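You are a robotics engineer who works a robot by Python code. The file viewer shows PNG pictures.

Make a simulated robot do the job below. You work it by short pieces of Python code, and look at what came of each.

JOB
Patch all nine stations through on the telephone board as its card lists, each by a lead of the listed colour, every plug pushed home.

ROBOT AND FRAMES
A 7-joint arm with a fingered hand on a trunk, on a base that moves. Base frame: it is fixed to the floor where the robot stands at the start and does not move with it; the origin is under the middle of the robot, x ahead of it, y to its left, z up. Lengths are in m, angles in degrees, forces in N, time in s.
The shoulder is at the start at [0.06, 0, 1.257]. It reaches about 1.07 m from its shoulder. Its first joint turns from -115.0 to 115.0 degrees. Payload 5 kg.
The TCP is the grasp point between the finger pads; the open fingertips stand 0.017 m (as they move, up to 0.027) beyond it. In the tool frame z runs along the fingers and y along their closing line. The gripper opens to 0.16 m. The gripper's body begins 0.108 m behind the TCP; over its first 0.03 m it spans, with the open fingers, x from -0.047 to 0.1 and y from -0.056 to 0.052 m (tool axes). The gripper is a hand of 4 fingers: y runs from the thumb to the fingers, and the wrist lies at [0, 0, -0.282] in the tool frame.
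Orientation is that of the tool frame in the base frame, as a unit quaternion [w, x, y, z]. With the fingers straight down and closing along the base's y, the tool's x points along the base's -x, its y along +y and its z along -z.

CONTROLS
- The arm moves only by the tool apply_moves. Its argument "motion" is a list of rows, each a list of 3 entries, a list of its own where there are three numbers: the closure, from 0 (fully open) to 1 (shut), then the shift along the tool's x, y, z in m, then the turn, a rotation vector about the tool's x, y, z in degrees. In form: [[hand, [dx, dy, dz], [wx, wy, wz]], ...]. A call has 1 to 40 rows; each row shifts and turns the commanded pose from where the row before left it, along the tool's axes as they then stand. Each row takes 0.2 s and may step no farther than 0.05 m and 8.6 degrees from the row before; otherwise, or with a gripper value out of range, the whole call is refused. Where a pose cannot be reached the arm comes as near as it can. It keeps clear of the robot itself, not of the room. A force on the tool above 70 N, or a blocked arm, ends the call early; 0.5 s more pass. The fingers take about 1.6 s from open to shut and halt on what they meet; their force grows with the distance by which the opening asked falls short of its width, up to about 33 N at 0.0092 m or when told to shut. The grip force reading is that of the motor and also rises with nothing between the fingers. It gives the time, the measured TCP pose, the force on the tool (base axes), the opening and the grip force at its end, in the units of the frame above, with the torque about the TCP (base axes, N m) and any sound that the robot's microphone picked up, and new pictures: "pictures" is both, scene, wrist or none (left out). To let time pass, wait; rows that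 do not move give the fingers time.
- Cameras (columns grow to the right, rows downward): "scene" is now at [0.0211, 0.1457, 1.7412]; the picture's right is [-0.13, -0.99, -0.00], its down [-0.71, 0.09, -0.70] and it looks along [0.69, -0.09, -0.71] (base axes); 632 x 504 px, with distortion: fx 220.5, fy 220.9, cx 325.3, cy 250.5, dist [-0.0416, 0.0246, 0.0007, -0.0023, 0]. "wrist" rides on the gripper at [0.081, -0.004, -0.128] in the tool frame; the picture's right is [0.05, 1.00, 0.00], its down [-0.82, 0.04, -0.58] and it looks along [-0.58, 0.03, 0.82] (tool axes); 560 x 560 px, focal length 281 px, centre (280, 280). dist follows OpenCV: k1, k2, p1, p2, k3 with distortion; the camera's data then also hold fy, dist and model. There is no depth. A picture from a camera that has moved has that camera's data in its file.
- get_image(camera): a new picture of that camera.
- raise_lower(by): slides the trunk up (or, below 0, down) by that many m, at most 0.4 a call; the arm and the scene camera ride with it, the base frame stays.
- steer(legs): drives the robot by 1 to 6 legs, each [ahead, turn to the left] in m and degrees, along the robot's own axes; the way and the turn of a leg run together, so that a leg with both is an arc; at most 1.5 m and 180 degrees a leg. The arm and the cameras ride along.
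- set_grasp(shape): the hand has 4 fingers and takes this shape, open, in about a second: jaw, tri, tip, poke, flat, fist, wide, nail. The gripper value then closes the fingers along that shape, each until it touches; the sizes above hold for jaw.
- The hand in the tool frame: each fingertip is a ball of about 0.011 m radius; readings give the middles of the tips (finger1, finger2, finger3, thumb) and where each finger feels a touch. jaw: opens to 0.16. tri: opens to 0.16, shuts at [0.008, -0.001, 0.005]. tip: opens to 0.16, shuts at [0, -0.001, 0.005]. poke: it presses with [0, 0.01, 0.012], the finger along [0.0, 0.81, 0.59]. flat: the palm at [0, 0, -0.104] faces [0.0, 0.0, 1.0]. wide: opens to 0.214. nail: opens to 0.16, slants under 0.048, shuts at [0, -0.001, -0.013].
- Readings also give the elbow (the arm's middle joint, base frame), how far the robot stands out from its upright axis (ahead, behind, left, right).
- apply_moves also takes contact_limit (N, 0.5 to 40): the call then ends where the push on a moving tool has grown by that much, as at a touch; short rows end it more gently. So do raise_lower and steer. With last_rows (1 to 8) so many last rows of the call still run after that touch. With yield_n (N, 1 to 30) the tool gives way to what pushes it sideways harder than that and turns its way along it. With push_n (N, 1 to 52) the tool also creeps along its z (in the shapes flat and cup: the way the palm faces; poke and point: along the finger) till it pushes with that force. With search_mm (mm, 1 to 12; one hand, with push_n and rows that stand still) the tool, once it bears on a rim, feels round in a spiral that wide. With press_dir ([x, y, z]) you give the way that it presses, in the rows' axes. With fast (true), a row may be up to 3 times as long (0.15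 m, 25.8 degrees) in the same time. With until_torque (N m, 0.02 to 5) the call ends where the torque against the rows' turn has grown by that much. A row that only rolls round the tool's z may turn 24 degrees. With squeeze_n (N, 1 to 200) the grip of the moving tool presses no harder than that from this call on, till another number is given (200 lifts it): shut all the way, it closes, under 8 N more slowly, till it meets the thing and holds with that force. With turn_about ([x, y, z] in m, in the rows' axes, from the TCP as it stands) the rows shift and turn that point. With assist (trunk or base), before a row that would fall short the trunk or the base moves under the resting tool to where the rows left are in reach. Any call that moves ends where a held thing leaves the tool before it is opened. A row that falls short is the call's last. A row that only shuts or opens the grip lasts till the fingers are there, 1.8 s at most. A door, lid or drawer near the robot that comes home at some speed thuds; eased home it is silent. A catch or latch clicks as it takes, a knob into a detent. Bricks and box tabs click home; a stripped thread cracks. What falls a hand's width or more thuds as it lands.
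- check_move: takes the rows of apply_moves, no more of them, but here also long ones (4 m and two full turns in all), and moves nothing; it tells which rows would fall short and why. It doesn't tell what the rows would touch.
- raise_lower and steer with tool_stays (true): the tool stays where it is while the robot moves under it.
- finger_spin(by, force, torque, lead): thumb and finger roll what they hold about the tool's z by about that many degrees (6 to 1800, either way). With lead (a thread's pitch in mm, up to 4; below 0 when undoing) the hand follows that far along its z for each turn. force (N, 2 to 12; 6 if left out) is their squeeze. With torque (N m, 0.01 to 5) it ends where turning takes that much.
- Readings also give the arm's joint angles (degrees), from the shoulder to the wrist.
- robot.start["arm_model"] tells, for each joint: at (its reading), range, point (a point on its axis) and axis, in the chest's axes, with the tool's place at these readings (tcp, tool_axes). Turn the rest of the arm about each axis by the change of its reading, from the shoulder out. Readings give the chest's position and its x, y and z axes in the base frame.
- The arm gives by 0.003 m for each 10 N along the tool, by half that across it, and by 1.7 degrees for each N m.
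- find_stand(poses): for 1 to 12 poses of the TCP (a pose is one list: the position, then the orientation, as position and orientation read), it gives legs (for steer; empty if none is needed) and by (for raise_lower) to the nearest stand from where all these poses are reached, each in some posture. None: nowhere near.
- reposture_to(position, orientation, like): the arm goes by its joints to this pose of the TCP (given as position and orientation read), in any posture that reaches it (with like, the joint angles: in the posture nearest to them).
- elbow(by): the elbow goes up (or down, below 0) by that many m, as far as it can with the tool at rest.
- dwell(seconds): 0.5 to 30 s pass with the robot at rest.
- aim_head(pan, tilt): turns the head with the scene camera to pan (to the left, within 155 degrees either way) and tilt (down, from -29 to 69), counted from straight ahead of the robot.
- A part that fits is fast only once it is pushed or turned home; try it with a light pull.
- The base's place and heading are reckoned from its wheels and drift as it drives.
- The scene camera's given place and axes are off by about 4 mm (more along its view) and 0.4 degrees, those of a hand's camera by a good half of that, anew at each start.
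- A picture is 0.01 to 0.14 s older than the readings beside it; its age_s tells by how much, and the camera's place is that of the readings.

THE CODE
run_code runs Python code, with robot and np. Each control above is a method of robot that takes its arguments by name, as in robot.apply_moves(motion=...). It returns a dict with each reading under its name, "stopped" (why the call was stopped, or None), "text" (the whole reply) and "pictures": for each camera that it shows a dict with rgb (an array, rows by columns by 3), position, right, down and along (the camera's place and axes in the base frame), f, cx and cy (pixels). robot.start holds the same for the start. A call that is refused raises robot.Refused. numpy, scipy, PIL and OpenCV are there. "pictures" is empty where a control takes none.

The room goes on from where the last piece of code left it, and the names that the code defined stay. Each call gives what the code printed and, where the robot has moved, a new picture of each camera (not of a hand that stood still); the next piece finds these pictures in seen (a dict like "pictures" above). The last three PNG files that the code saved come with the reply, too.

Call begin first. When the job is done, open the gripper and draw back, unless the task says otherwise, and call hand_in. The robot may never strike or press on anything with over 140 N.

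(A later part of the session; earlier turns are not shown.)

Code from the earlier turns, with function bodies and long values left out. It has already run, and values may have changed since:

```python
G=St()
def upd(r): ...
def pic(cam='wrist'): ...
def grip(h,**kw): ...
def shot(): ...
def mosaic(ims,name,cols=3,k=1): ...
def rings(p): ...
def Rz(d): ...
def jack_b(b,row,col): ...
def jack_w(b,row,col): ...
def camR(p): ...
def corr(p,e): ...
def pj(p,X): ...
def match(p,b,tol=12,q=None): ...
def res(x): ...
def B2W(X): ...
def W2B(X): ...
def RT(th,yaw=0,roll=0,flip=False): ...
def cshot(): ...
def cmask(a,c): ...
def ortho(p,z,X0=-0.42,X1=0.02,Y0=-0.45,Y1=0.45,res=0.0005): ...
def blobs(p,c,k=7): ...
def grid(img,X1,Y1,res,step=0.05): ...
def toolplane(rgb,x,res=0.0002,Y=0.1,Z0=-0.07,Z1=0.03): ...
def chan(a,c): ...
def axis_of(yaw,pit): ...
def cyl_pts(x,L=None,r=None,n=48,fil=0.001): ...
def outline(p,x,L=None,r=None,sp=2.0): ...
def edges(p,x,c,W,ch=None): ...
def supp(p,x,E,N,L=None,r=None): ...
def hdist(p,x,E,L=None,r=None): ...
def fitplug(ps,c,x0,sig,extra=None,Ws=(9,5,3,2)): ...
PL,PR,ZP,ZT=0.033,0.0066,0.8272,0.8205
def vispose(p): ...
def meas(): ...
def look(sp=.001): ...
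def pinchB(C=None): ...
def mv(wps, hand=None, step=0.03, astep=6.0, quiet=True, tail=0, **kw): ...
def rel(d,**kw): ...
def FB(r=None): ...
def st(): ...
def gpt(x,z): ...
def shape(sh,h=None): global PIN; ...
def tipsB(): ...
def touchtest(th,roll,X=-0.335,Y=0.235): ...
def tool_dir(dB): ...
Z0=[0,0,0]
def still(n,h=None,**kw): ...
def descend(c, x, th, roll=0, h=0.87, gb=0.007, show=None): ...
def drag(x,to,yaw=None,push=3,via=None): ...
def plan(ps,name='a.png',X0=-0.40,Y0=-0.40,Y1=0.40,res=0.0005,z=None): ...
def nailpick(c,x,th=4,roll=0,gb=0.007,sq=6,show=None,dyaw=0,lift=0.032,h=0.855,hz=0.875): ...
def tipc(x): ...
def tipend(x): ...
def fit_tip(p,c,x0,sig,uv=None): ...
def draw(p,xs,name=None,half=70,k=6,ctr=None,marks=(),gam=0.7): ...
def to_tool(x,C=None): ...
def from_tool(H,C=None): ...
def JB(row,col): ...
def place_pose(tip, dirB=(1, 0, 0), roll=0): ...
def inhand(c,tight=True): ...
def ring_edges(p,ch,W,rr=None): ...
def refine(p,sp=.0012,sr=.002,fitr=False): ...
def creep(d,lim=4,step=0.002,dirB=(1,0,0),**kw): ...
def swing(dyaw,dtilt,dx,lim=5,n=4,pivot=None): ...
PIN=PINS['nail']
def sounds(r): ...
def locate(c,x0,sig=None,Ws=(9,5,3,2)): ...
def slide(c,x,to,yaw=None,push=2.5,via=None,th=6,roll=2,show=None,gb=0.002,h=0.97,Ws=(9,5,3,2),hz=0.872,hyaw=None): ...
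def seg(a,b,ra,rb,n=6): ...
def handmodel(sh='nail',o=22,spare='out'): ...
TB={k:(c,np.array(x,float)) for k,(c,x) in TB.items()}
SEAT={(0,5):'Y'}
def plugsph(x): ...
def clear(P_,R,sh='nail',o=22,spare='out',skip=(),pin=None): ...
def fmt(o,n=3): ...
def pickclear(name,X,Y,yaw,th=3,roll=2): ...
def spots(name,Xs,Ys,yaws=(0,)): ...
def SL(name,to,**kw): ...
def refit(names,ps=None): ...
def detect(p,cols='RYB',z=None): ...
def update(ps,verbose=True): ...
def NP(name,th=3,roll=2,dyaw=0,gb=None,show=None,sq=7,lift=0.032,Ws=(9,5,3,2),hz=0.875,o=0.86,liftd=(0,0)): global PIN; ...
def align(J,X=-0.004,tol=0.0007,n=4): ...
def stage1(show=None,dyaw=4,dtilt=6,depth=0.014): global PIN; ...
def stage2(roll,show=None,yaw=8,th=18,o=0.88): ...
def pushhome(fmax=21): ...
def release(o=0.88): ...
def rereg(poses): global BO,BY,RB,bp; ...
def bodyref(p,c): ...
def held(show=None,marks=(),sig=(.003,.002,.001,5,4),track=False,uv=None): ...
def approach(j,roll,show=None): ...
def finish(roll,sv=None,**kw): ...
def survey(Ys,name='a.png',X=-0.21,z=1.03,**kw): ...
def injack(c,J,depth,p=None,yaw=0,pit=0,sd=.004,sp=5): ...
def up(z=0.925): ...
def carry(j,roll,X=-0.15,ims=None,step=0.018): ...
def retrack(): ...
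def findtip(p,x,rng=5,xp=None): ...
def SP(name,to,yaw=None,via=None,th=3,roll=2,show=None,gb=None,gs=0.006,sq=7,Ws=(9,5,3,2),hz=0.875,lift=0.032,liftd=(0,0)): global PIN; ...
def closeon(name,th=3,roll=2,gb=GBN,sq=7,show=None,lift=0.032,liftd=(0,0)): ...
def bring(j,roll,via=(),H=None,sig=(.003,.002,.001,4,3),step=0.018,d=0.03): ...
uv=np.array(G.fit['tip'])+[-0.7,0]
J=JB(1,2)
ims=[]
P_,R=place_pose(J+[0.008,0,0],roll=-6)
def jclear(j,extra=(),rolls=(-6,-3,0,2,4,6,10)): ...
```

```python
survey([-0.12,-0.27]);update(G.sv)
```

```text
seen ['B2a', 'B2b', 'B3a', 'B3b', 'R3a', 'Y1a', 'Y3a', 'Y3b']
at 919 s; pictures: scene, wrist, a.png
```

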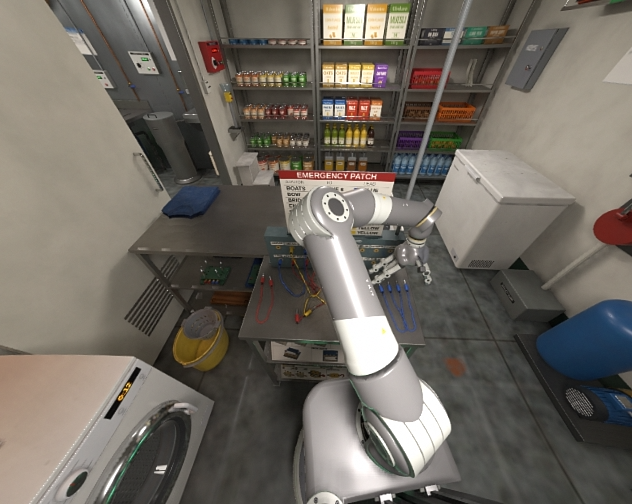

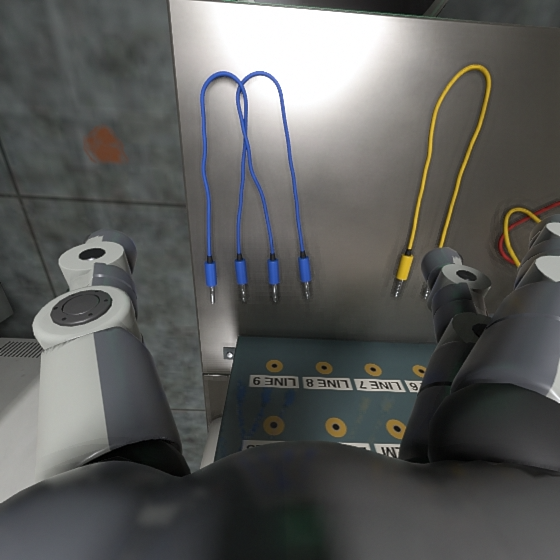

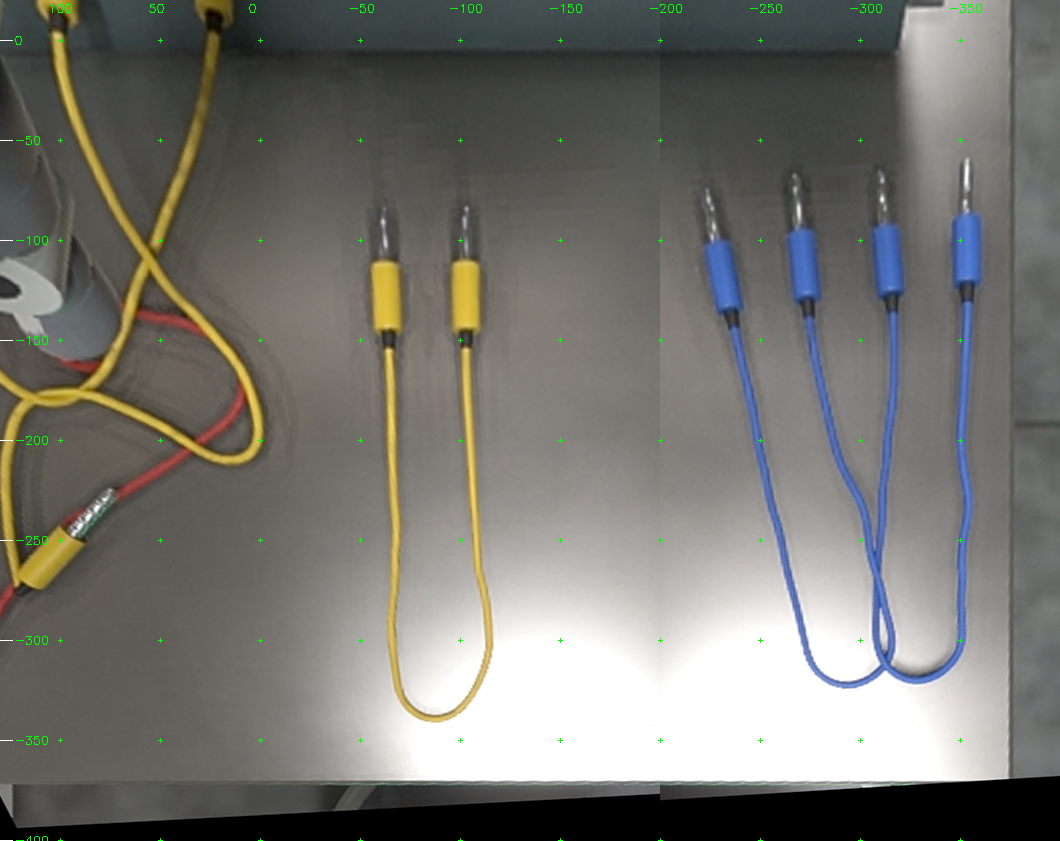

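```python
ims=[]
shape('tip')
mv([([-0.13,-0.103,0.93],RT(6,0,6))],hand=0.6,step=0.03)
SL('Y3b',[-0.08,-0.155],yaw=-12,roll=6,show=ims)
up();mosaic(ims,'b.png',cols=2)
spots('B2a',[-0.13,-0.145,-0.16],[-0.18,-0.19,-0.2,-0.21],yaws=(15,25,35))
```

```text
plug [-0.1294 -0.1026  0.8272  0.3665  0.0498] 60 0.01 rings 4
t 926.1 pinch [-0.1301 -0.1024  0.839 ] meas [-0.1301 -0.1024  0.839 ] F [ 0.1 -0.3 -0.1] op 0.0045 ff 0.0 stop stopped in row 8: the force on the tool changed by as much as was asked; the commanded pose now lies on the row's line, as far along as the tool got {}
t 929.7 pinch [-0.08   -0.1562  0.8365] meas [-0.08   -0.1562  0.8365] F [0.2 1.3 2.5] op 0.0064 ff 0.1 stop None {'touch': [None, [0.0005, 0.0062, 0.0107], None, [0.0006, -0.0058, 0.0102]]}
now [ -0.0806  -0.1531   0.8272 -11.9996   0.0391] 60 0.04
yaw 15  Y: -180 -190 -200 -210
   X -130    -1   -5   -1   -2
   X -145     2    0    2    3
   X -160    11    8   10   10
yaw 25  Y: -180 -190 -200 -210
   X -130     3    2    6   -2
   X -145    15   14    8    0
   X -160    26   20   13    6
yaw 35  Y: -180 -190 -200 -210
   X -130    19   15    7    0
   X -145    24   16    9    0
   X -160    26   18   12    5
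at 933 s; pictures: scene, wrist, b.png
```

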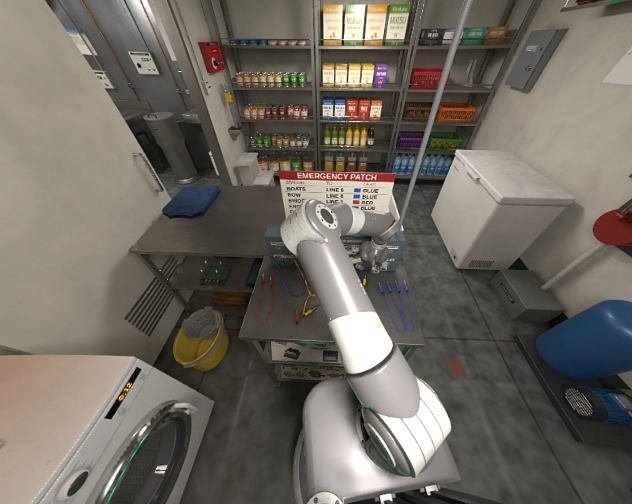

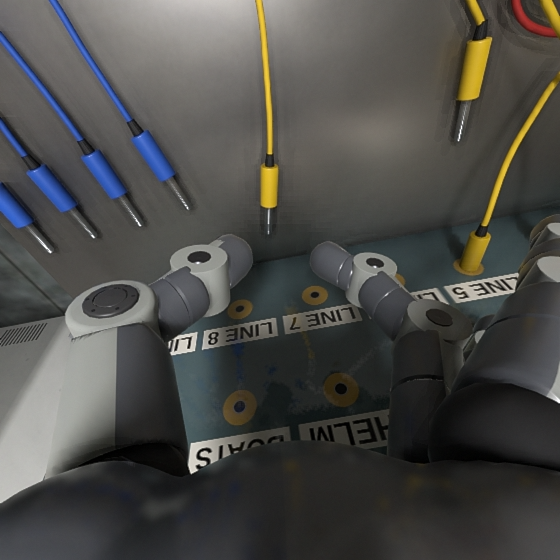

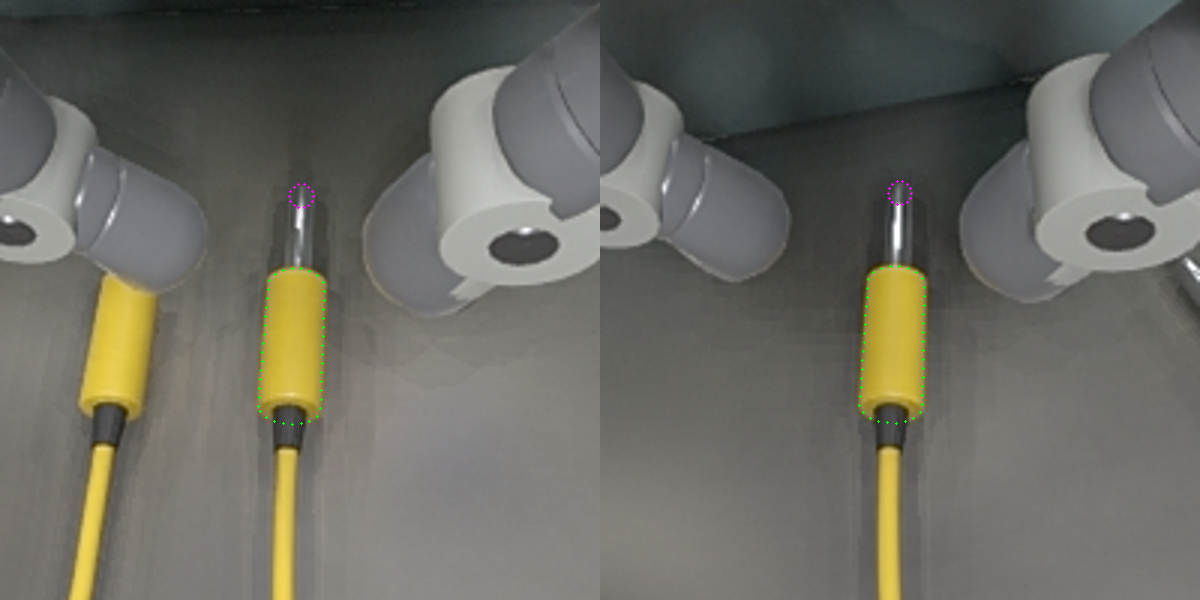

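```python
ims=[]
mv([([-0.12,-0.232,0.93],RT(6,10,4))],hand=0.6,step=0.03)
SL('B2a',[-0.15,-0.185],yaw=28,roll=4,via=[[-0.14,-0.215]],show=ims)
up();mosaic(ims,'b.png',cols=2)
survey([-0.2]);update(G.sv)
```

```text
plug [-0.1195 -0.2317  0.8272 11.6111  0.0445] 59 0.01 rings 3
t 938.2 pinch [-0.1221 -0.2322  0.8387] meas [-0.1221 -0.2322  0.8387] F [ 0.5 -0.2  1.4] op 0.0043 ff 0.1 stop stopped in row 8: the force on the tool changed by as much as was asked; the commanded pose now lies on the row's line, as far along as the tool got {'touch': [None, [0.0013, 0.0048, 0.0116], None, [0.0017, -0.0063, 0.0116]]}
t 941.8 pinch [-0.1553 -0.186   0.8384] meas [-0.1553 -0.186   0.8384] F [ 1.5 -1.   3.6] op 0.0054 ff 2.6 stop None {'touch': [None, [0.0018, 0.0027, 0.01], None, [0.0008, -0.0078, 0.0106]]}
now [-0.1504 -0.1855  0.8272 27.3394  0.0422] 60 0.0
Y1a -> [ -0.259   0.109 -50.617]
seen ['B2a', 'B2b', 'B3a', 'B3b', 'Y1a', 'Y3b']
at 947 s; pictures: scene, wrist, b.png, a.png
```

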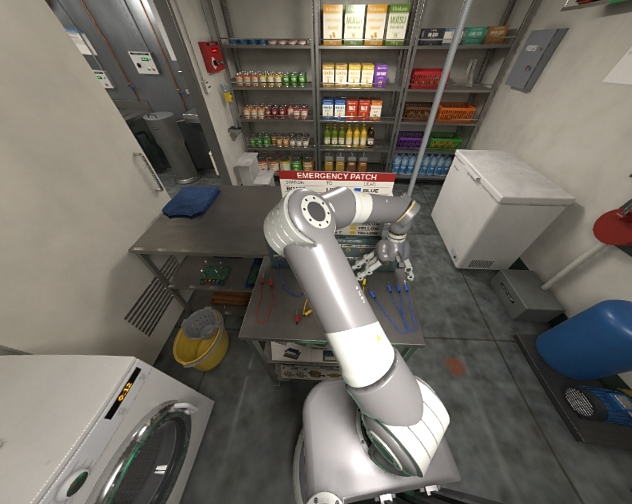

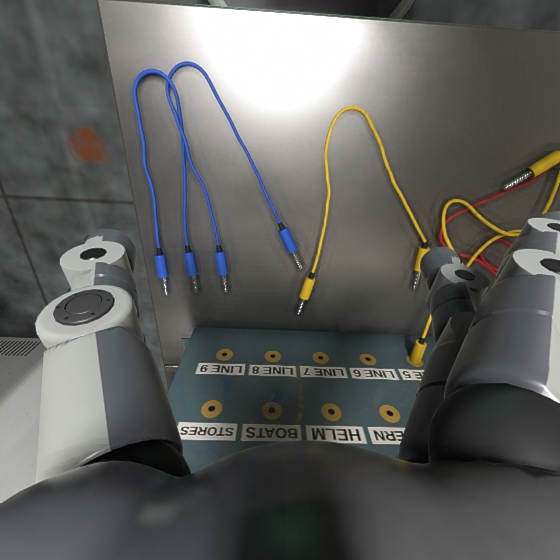

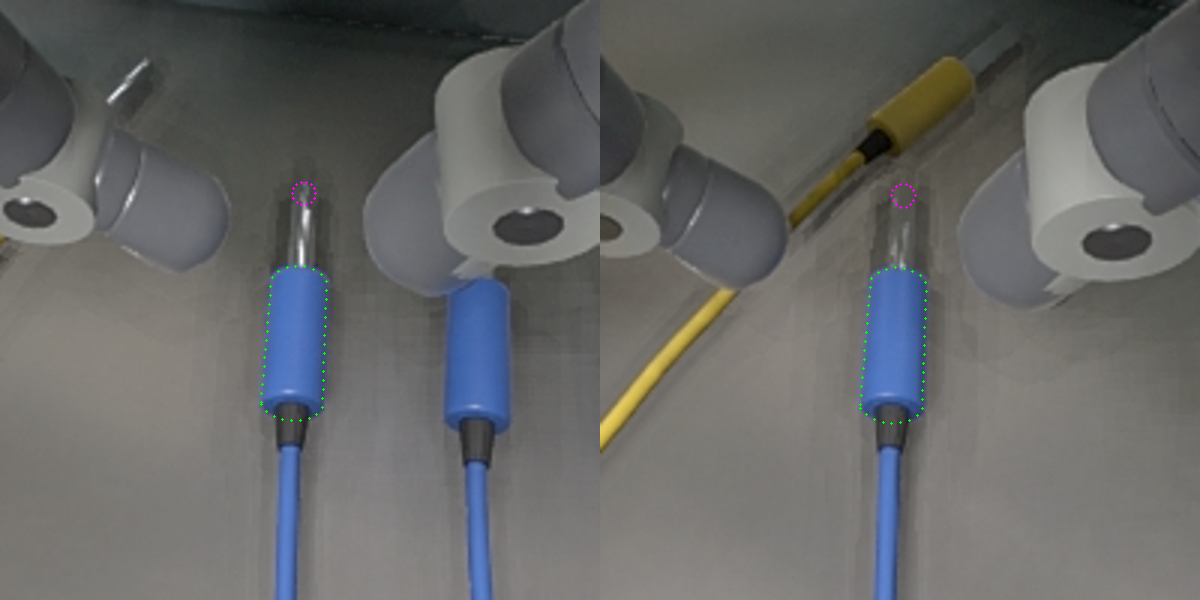

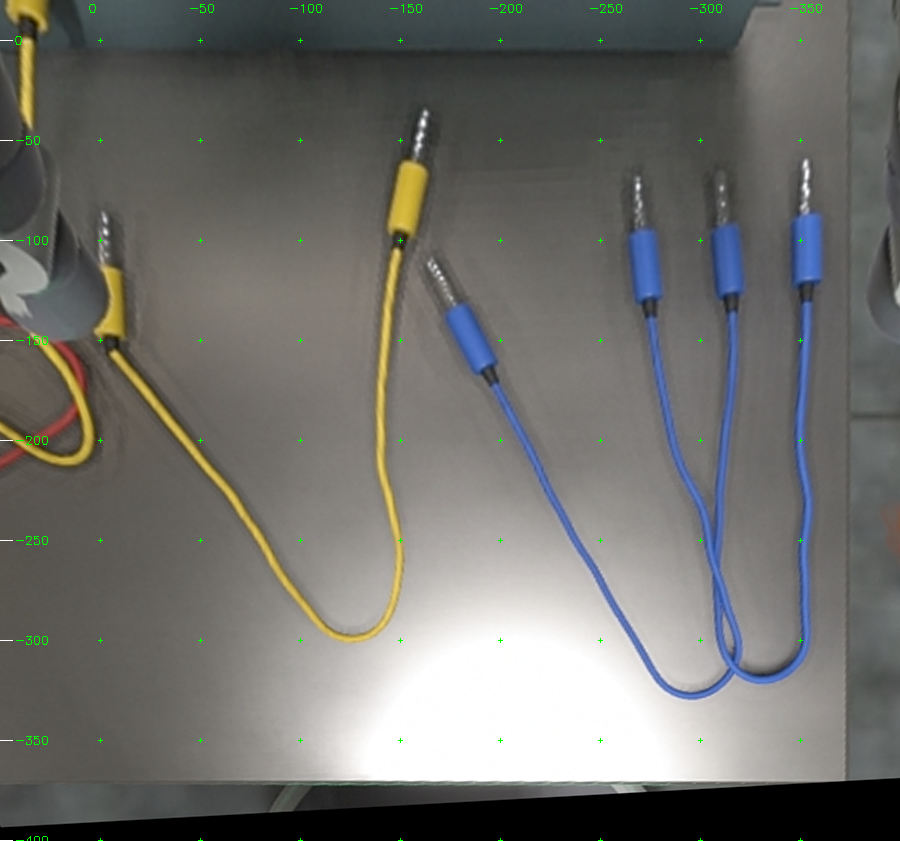

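```python
TB['Y3a']=('Y',np.array([-0.131,-0.005,ZP,3,0]))
mv([([-0.16,-0.03,0.99],RT(6,10,12))],hand=0.6,step=0.04,tail=2)
x=locate('Y',TB['Y3a'][1],Ws=(12,9,5,3,2));print(x,G.fit['n']);TB['Y3a']=('Y',x)
draw(G.p,[x],'b.png',half=130,k=4)
```

```text
[-0.1323 -0.0039  0.8272  2.8255 -0.0062] 38
at 949 s; pictures: scene, wrist, b.png
```

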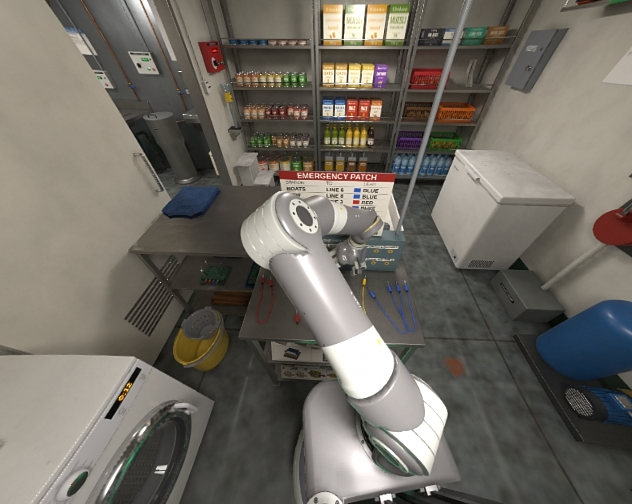

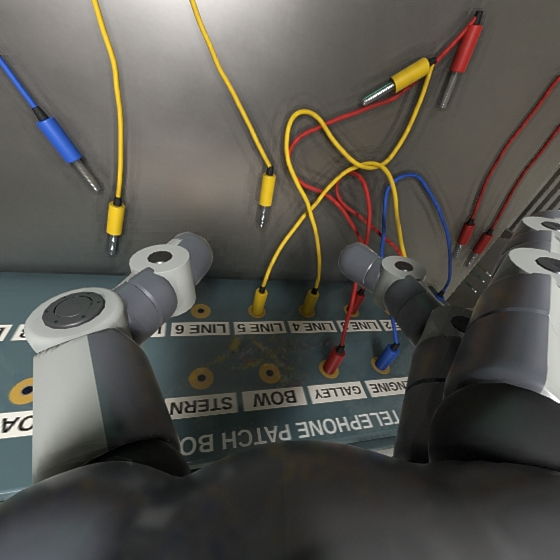

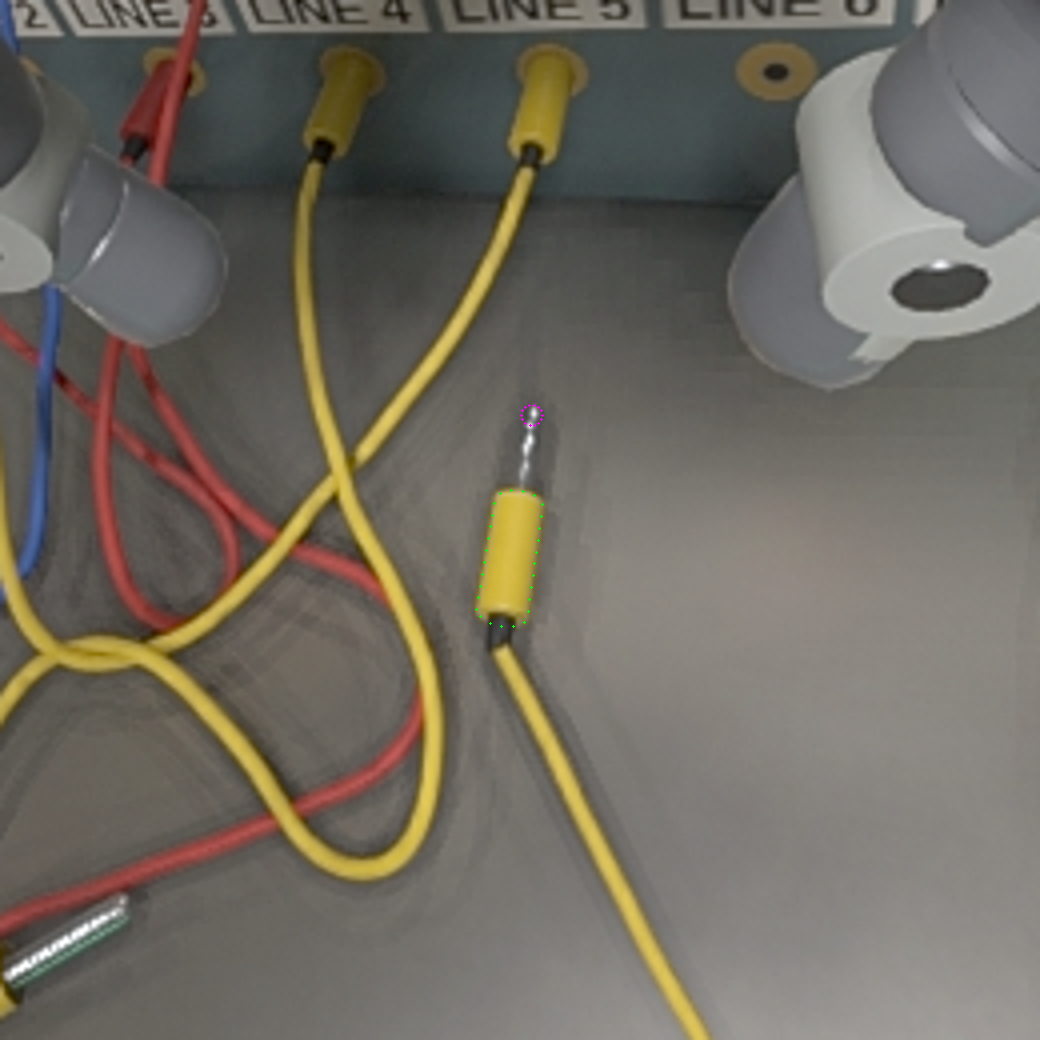

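```python
ims=[]
mv([([-0.135,-0.01,0.93],RT(6,3,11))],hand=0.8,step=0.03)
SL('Y3a',[-0.28,-0.055],yaw=20,roll=11,via=[[-0.14,-0.07],[-0.2,-0.075]],show=ims)
up();mosaic(ims,'b.png',cols=2)
survey([-0.12]);update(G.sv)
```

```text
plug [-0.1319 -0.0035  0.8272  2.5386  0.0265] 59 0.0 rings 2
t 955.0 pinch [-0.1352 -0.0038  0.8394] meas [-0.1352 -0.0038  0.8394] F [-0.5 -0.3  0.6] op 0.0044 ff 0.0 stop stopped in row 8: the force on the tool changed by as much as was asked; the commanded pose now lies on the row's line, as far along as the tool got {'touch': [None, None, None, [0.0036, -0.0091, 0.0145]]}
t 957.8 pinch [-0.138  -0.0319  0.8412] meas [-0.138  -0.0319  0.8412] F [ 0.1  0.  -0.4] op 0.0046 ff 0.1 stop stopped in row 6: the held thing left the tool; the commanded pose is now the measured one {}
t 957.8 pinch [-0.138  -0.0319  0.8412] meas [-0.138  -0.0319  0.8412] F [ 0.1  0.  -0.4] op 0.0046 ff 0.1 stop stopped in row 6: the held thing left the tool; the commanded pose is now the measured one {}
now [-0.28   -0.055   0.8272 20.      0.    ] 0 9
Y1a -> [ -0.258   0.108 -57.752]
unmatched Y [-0.136 -0.028  3.41 ] 30
seen ['B2a', 'B2b', 'R3a', 'Y1a', 'Y3b']
at 963 s; pictures: scene, wrist, b.png, a.png
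```

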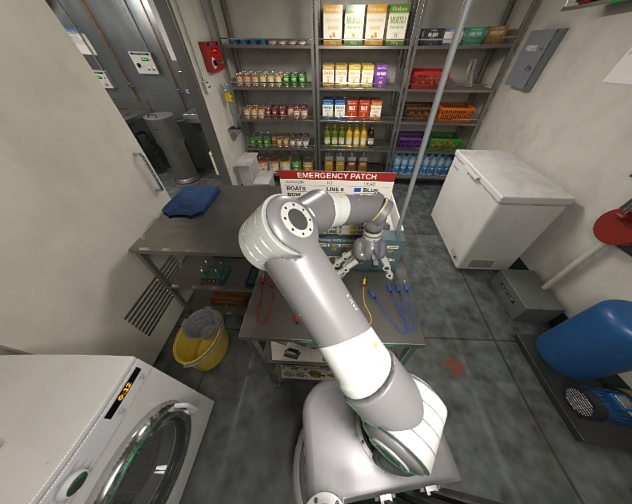

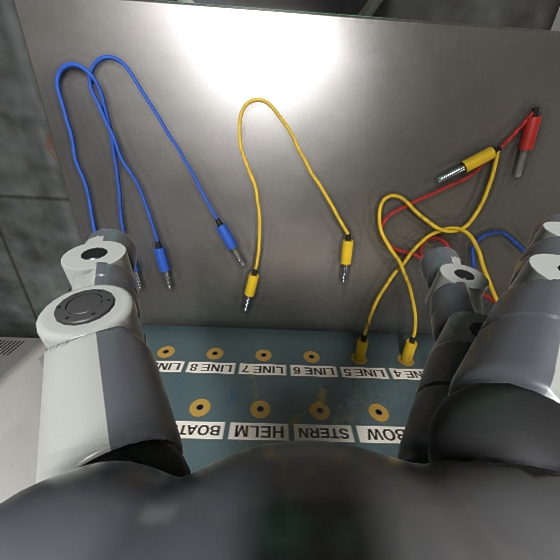

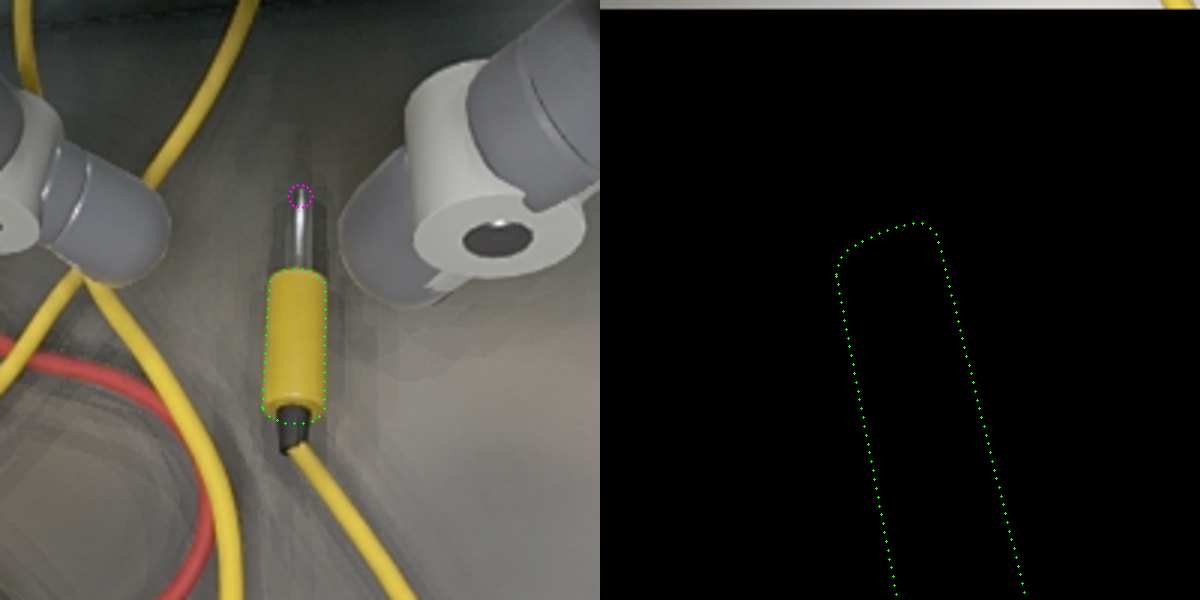

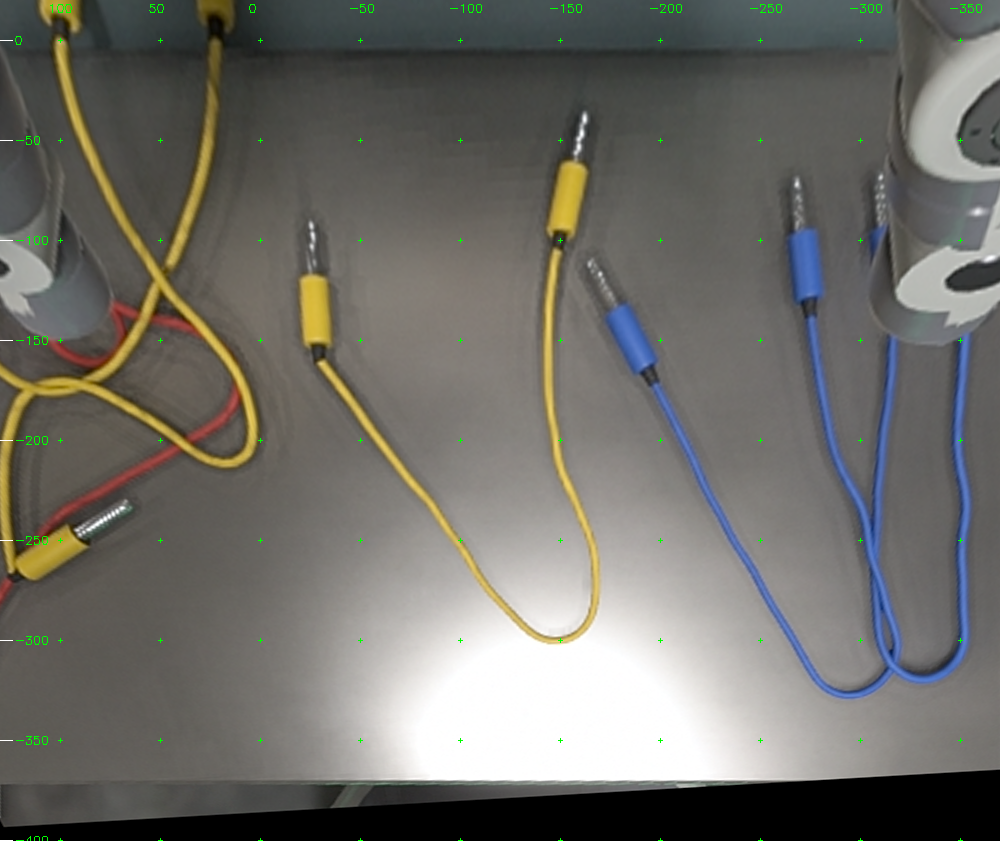

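```python
TB['Y3a']=('Y',np.array([-0.136,-0.028,ZP,3.4,0]))
ims=[];print(fmt(pickclear('B2a',*TB['B2a'][1][[0,1,3]])))
mv([([-0.16,-0.19,0.93],RT(3,27,2))],hand=0.6,step=0.03)
ok=NP('B2a',show=ims);print(ok)
if ok: held(ims)
mosaic(ims,'b.png',cols=2)
```

```text
[(20, 'thumb', 'B2b'), (34, 'f3', 'Y3a'), (36, 'thumb', 'B2b')]
plug [-0.151  -0.1857  0.8272 27.5993  0.0392] 59 0.02 rings 1
t 971.9 pinch [-0.159  -0.1901  0.8326] meas [-0.159  -0.1901  0.8326] F [0.8 0.7 2.1] op 0.0218 ff 0.0 stop stopped in row 9: the force on the tool changed by as much as was asked; the commanded pose now lies on the row's line, as far along as the tool got {'touch': [None, None, None, [0.0006, -0.0238, -0.0018]]}
t 972.9 pinch [-0.1616 -0.191   0.8326] meas [-0.1616 -0.191   0.8326] F [-0.5 -0.   2.5] op 0.0222 ff 0.1 stop None {'touch': [None, None, None, [0.0007, -0.0241, -0.0015]]}
t 974.2 pinch [-0.1615 -0.1901  0.8317] meas [-0.1615 -0.1901  0.8317] F [0.4 0.8 3.7] op 0.0095 ff 6.7 stop None {'touch': [None, [0.0001, 0.0049, -0.0107], None, [-0.0003, -0.0091, -0.0096]]}
t 975.8 pinch [-0.1615 -0.1901  0.8637] meas [-0.1598 -0.1903  0.8621] F [ 0.4 -0.  -1.1] op 0.0079 ff 7.6 stop None {'touch': [None, [0.0001, 0.0049, -0.0114], None, [-0.0003, -0.0087, -0.0096]]}
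True
tip offset px -0.25 -1.75
in hand [-0.1507 -0.1874  0.8582 29.4766 -1.0401] n 48 0.19 q 1.34 rings 2 H [-0.0099 -0.0033 -0.0083] [-0.998  0.026  0.065] op 0.0079
at 976 s; pictures: scene, wrist, b.png
```

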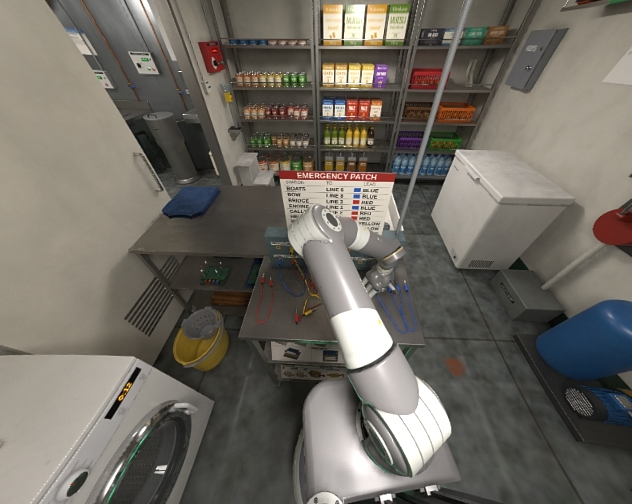

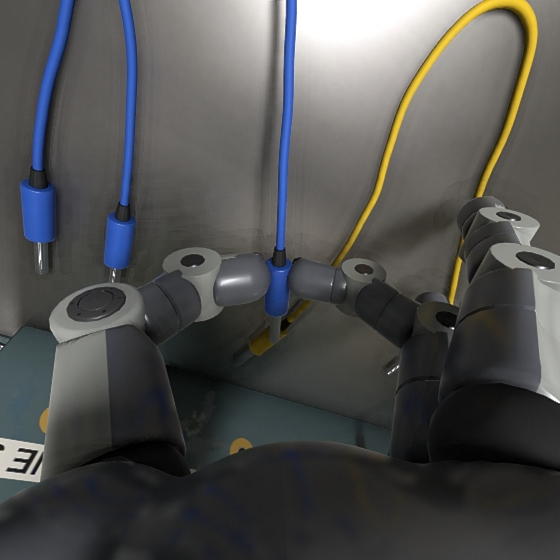

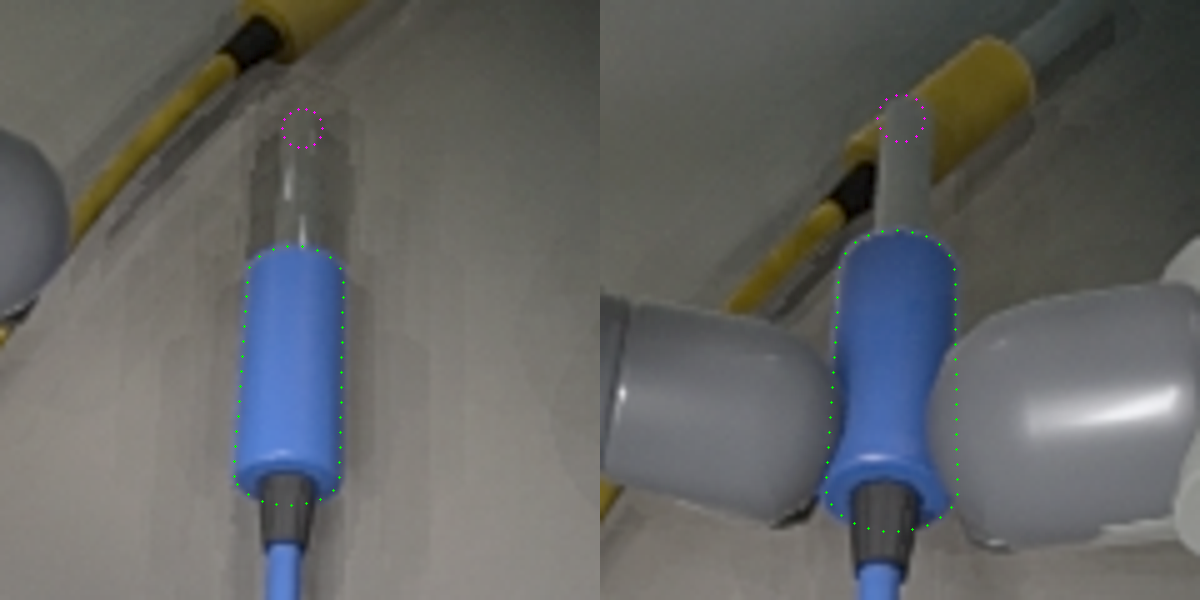

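```python
bring((0,6),10,via=[(np.array([-0.15,-0.17,0.91]),None)],H=([-0.0099,-0.0033,-0.0083],[-0.998,0.012,0.065]));print(G.r['fingertips'])
```

```text
t 979.1 pinch [-0.0861 -0.0649  0.8835] meas [-0.0842 -0.0637  0.8856] F [-0.1  0.  -0.6] op 0.0079 ff 6.7 stop None {'touch': [None, [-0.0006, 0.0054, -0.0109], None, [0.0006, -0.0086, -0.0103]]}
tip offset px -0.5 -0.5
in hand [-0.0748 -0.0646  0.881   0.4409 -0.0037] n 47 0.22 q 1.61 rings 2 H [-0.0092 -0.0031 -0.009 ] [-0.997  0.018  0.069] op 0.0079
[[0.0302, 0.0982, 0.0038], [0.0003, 0.0133, -0.0123], [-0.0303, 0.0957, 0.0042], [0.0, -0.0188, -0.015]]
at 979 s; pictures: scene, wrist, b.png
```

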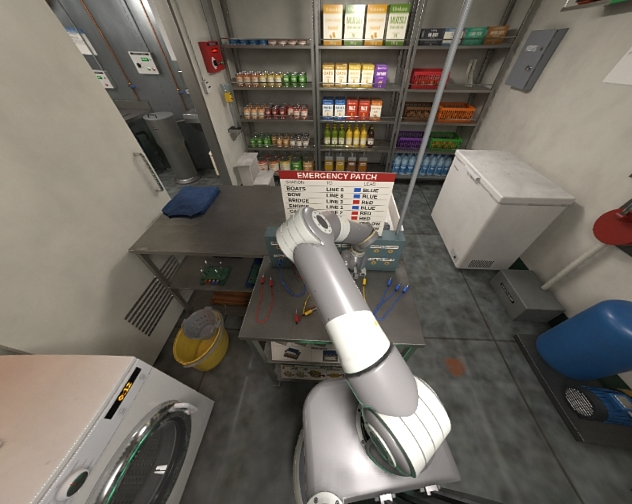

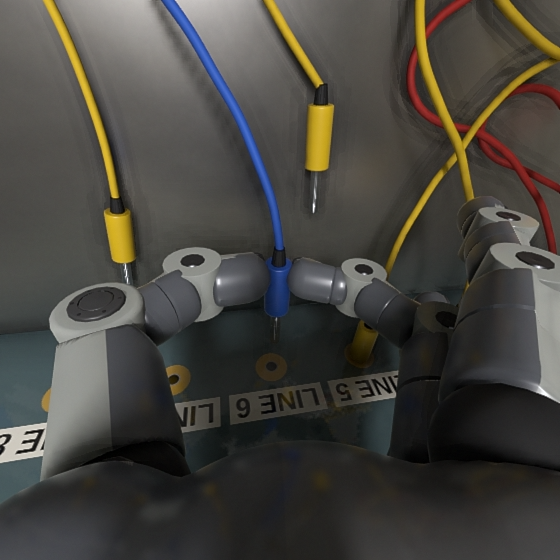

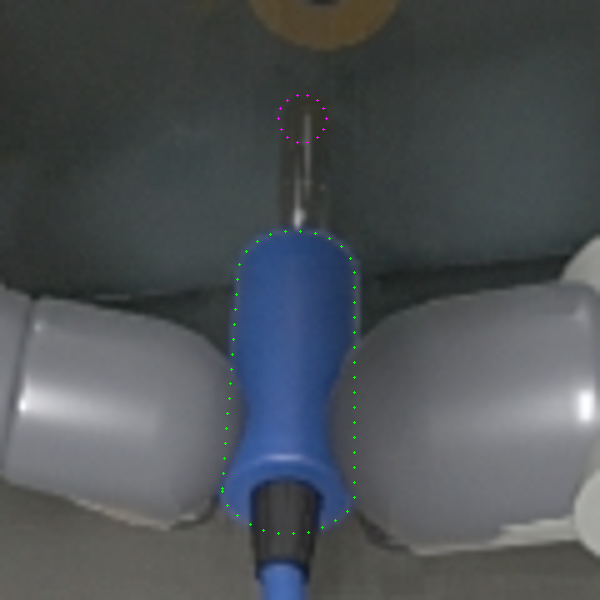

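```python
def appr(roll,du=(-0.6,0)):
    uv=np.array(G.fit['tip'])+du;J=JB(*G.j)
    ims=[];held(ims,[J],sig=(.002,.002,.001,4,3),uv=uv)
    approach(G.j,roll,ims);mosaic(ims,'b.png',cols=3,k=0.8);print(G.r['fingertips'],G.r['joint angles'],FB().round(1))
appr(10)
```

```text
in hand [-0.0749 -0.0647  0.8813 -0.0008 -0.2636] n 48 0.17 q 0.0 rings 2 H [-0.009  -0.0031 -0.0093] [-0.997  0.01   0.072] op 0.0079
body shift px [-0.   0.  -0.   0.1] n 50
tip [-0.0071 -0.0666  0.8808] J [ 0.     -0.0661  0.8794] rings 3 40
[[0.0302, 0.0982, 0.0038], [0.0003, 0.0133, -0.0123], [-0.0303, 0.0957, 0.0042], [0.0, -0.0188, -0.015]] [-27.3, 63.3, -50.9, 95.1, -89.2, -66.2, 63.7] [ 0.3  0.4 -0.3]
at 981 s; pictures: scene, wrist, b.png
```

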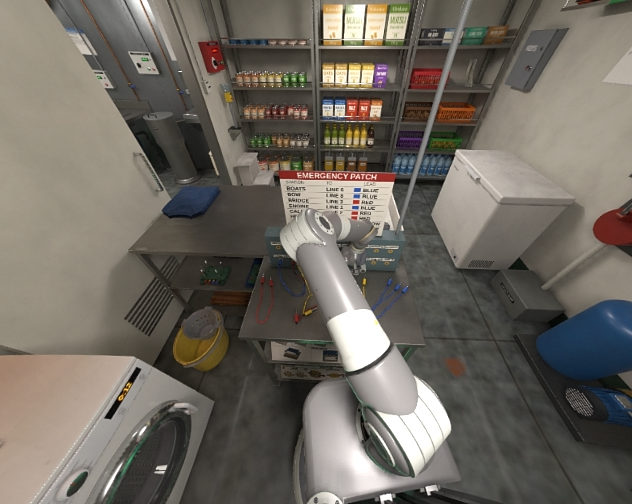

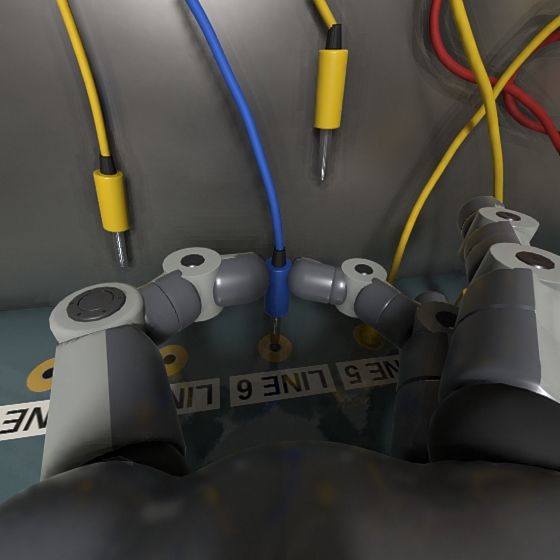

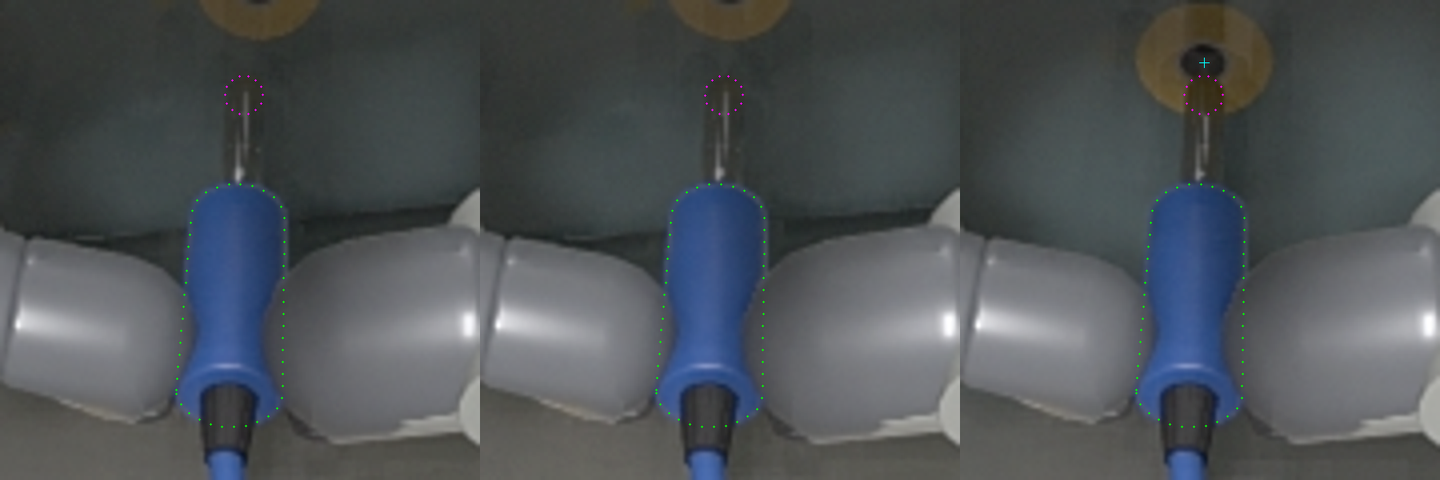

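```python
finish(10,[-0.06,-0.25])
```

```text
aligned [-2.8  0.2 -0.3] [0.1 0.2] rings 2 1
fed [ 5.4  0.2 -1. ] F [ 0.3 -1.1 -0.3] [None, [-0.0004, 0.0053, -0.0106], None, [-0.0004, -0.009, -0.0104]]
OFF by [-0.0064 -0.0002  0.0011]
t 986.1 pinch [-0.0452 -0.0664  0.8785] meas [-0.0452 -0.0664  0.8785] F [-12.6   0.3   1.3] op 0.0064 ff 15.3 stop None {'touch': [None, [0.0011, 0.0045, -0.011], None, [-0.0002, -0.0076, -0.011]]}
in jack: depth 9.2 yaw 1.7 pitch 0.1 n 40 0.15 pinch [-0.0442 -0.0663  0.878 ]
at 986 s; pictures: scene, wrist, b.png
```

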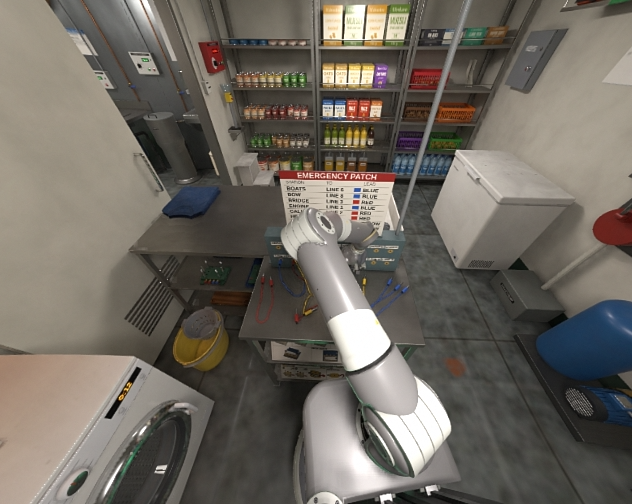

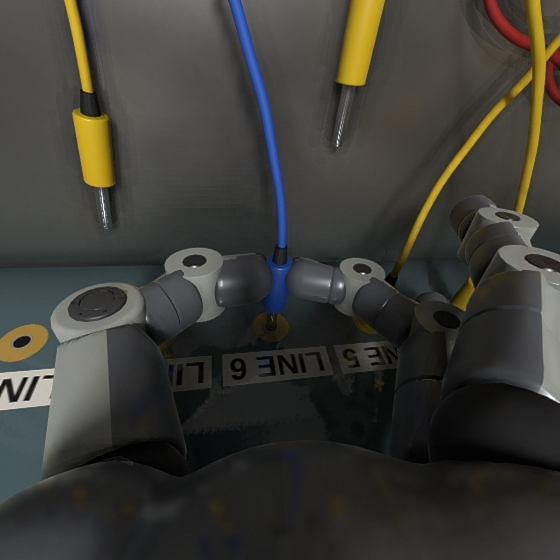

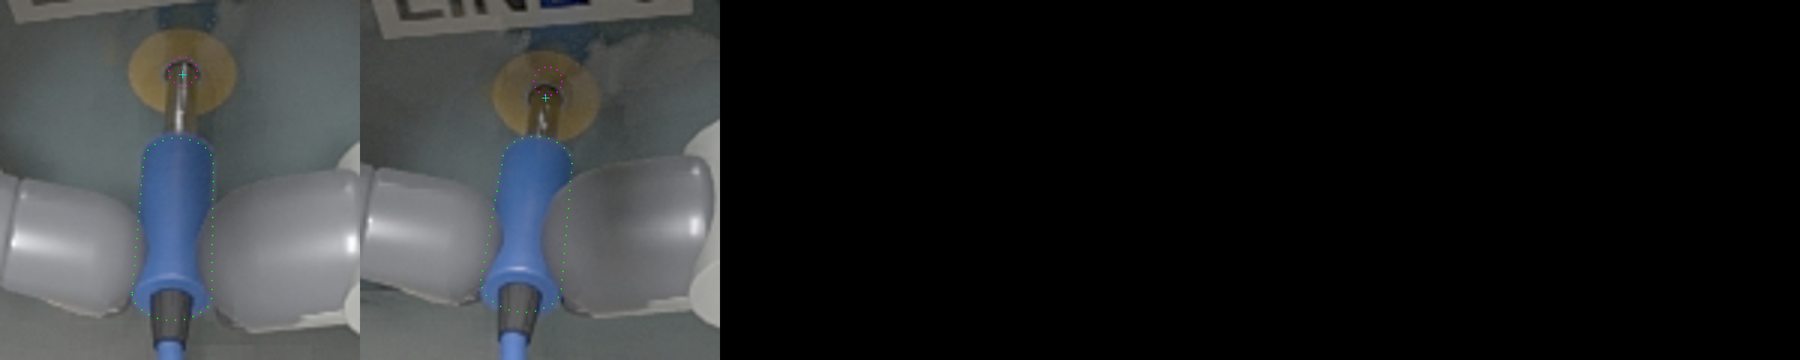

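```python
def deeper(n=4,fmax=18):
    global PIN
    J=JB(*G.j);c=G.held[1];ims=[]
    still(1,squeeze_n=20)
    for k in range(n):
        r=upd(robot.apply_moves(motion=[[1.0,[0.00075*v for v in tool_dir([1,0,0])],Z0]]*2+[[1.0,Z0,Z0]]))
        look();xx=injack(c,J,G.depth+0.001);G.depth=tipend(xx)[0];print(FB(r).round(1),r.get('touch'),r['opening'])
        ims.append(draw(G.p,[xx],half=60,k=5,marks=[J],gam=0.55))
        if G.depth>0.0108 or FB(r)[0]<-fmax or r['stopped']: break
    mosaic(ims,'b.png',cols=4,k=0.6)
    return G.depth>0.0098
deeper()
```

```text
in jack: depth 10.5 yaw 0.7 pitch 0.0 n 41 0.29 pinch [-0.0437 -0.0654  0.8822]
[-13.1  -1.3   1.7] [None, [0.0006, 0.0047, -0.0116], None, [-0.0015, -0.0076, -0.0099]] 0.0061
in jack: depth 13.6 yaw 0.5 pitch 0.0 n 40 0.18 pinch [-0.0411 -0.0654  0.8828]
[-11.5  -0.9   3.3] [None, [0.001, 0.0051, -0.0109], None, [-0.0011, -0.0081, -0.0106]] 0.0061
at 989 s; pictures: scene, wrist, b.png
```

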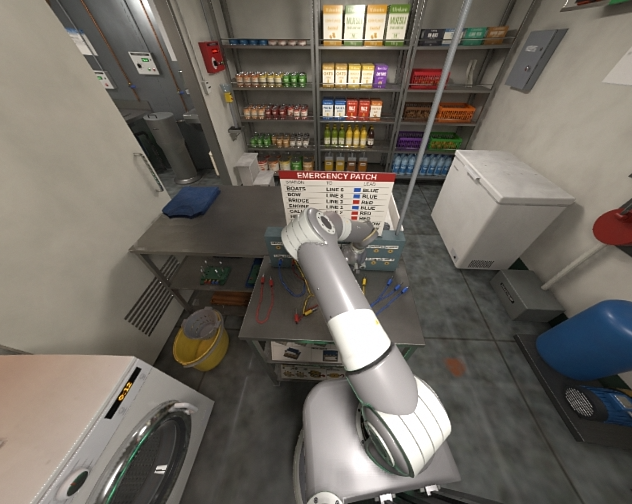

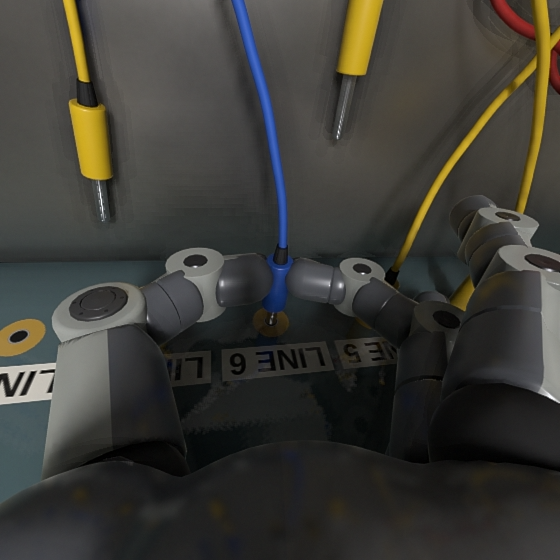

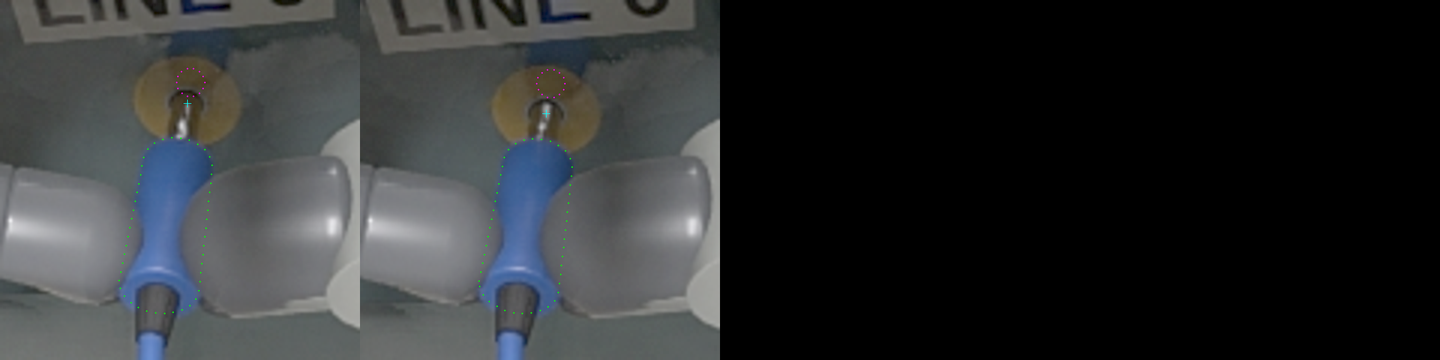

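```python
def finish2(roll,sv=None,ims=None,**kw):
    ims=[] if ims is None else ims
    ok=stage2(roll,ims,**kw);mosaic(ims,'b.png',cols=5,k=0.6)
    if ok:
        release();print('HOME',G.j,G.held)
        if sv is not None: survey(sv);update(G.sv)
    return ok
def finish(roll,sv=None,**kw):
    ims=[];G.depth=0
    ok=stage1(ims)
    if not ok and G.depth>0.007: ok=deeper()
    if not ok: mosaic(ims,'b.png',cols=5,k=0.6);return False
    return finish2(roll,sv,ims,**kw)
finish2(10,[-0.06,-0.25])
```

```text
in jack: depth 14.2 yaw -0.1 pitch 0.0 n 68 0.24 pinch [-0.0415 -0.0649  0.8827]
at boot [ 1.  -0.4 -0.8] rings 3 F [-0.2 -0.   0.2] None
t 993.9 pinch [-0.0548 -0.0665  0.8789] meas [-0.056  -0.0669  0.8788] F [-0.7 -0.7  0. ] op 0.0021 ff 21.8 stop None {'touch': [None, [-0.0002, 0.0018, -0.0128], None, [-0.0053, -0.0082, -0.0121]]}
push -55.1:-7 -53.6:-10 -52.8:-14 -51.0:-17 -49.6:-21 F [-21.2  -0.4   1. ] op 0.0024 [None, [0.0003, 0.0022, -0.0135], None, [-0.0065, -0.0079, -0.013]]
at 998 s; pictures: scene, wrist, b.png
```

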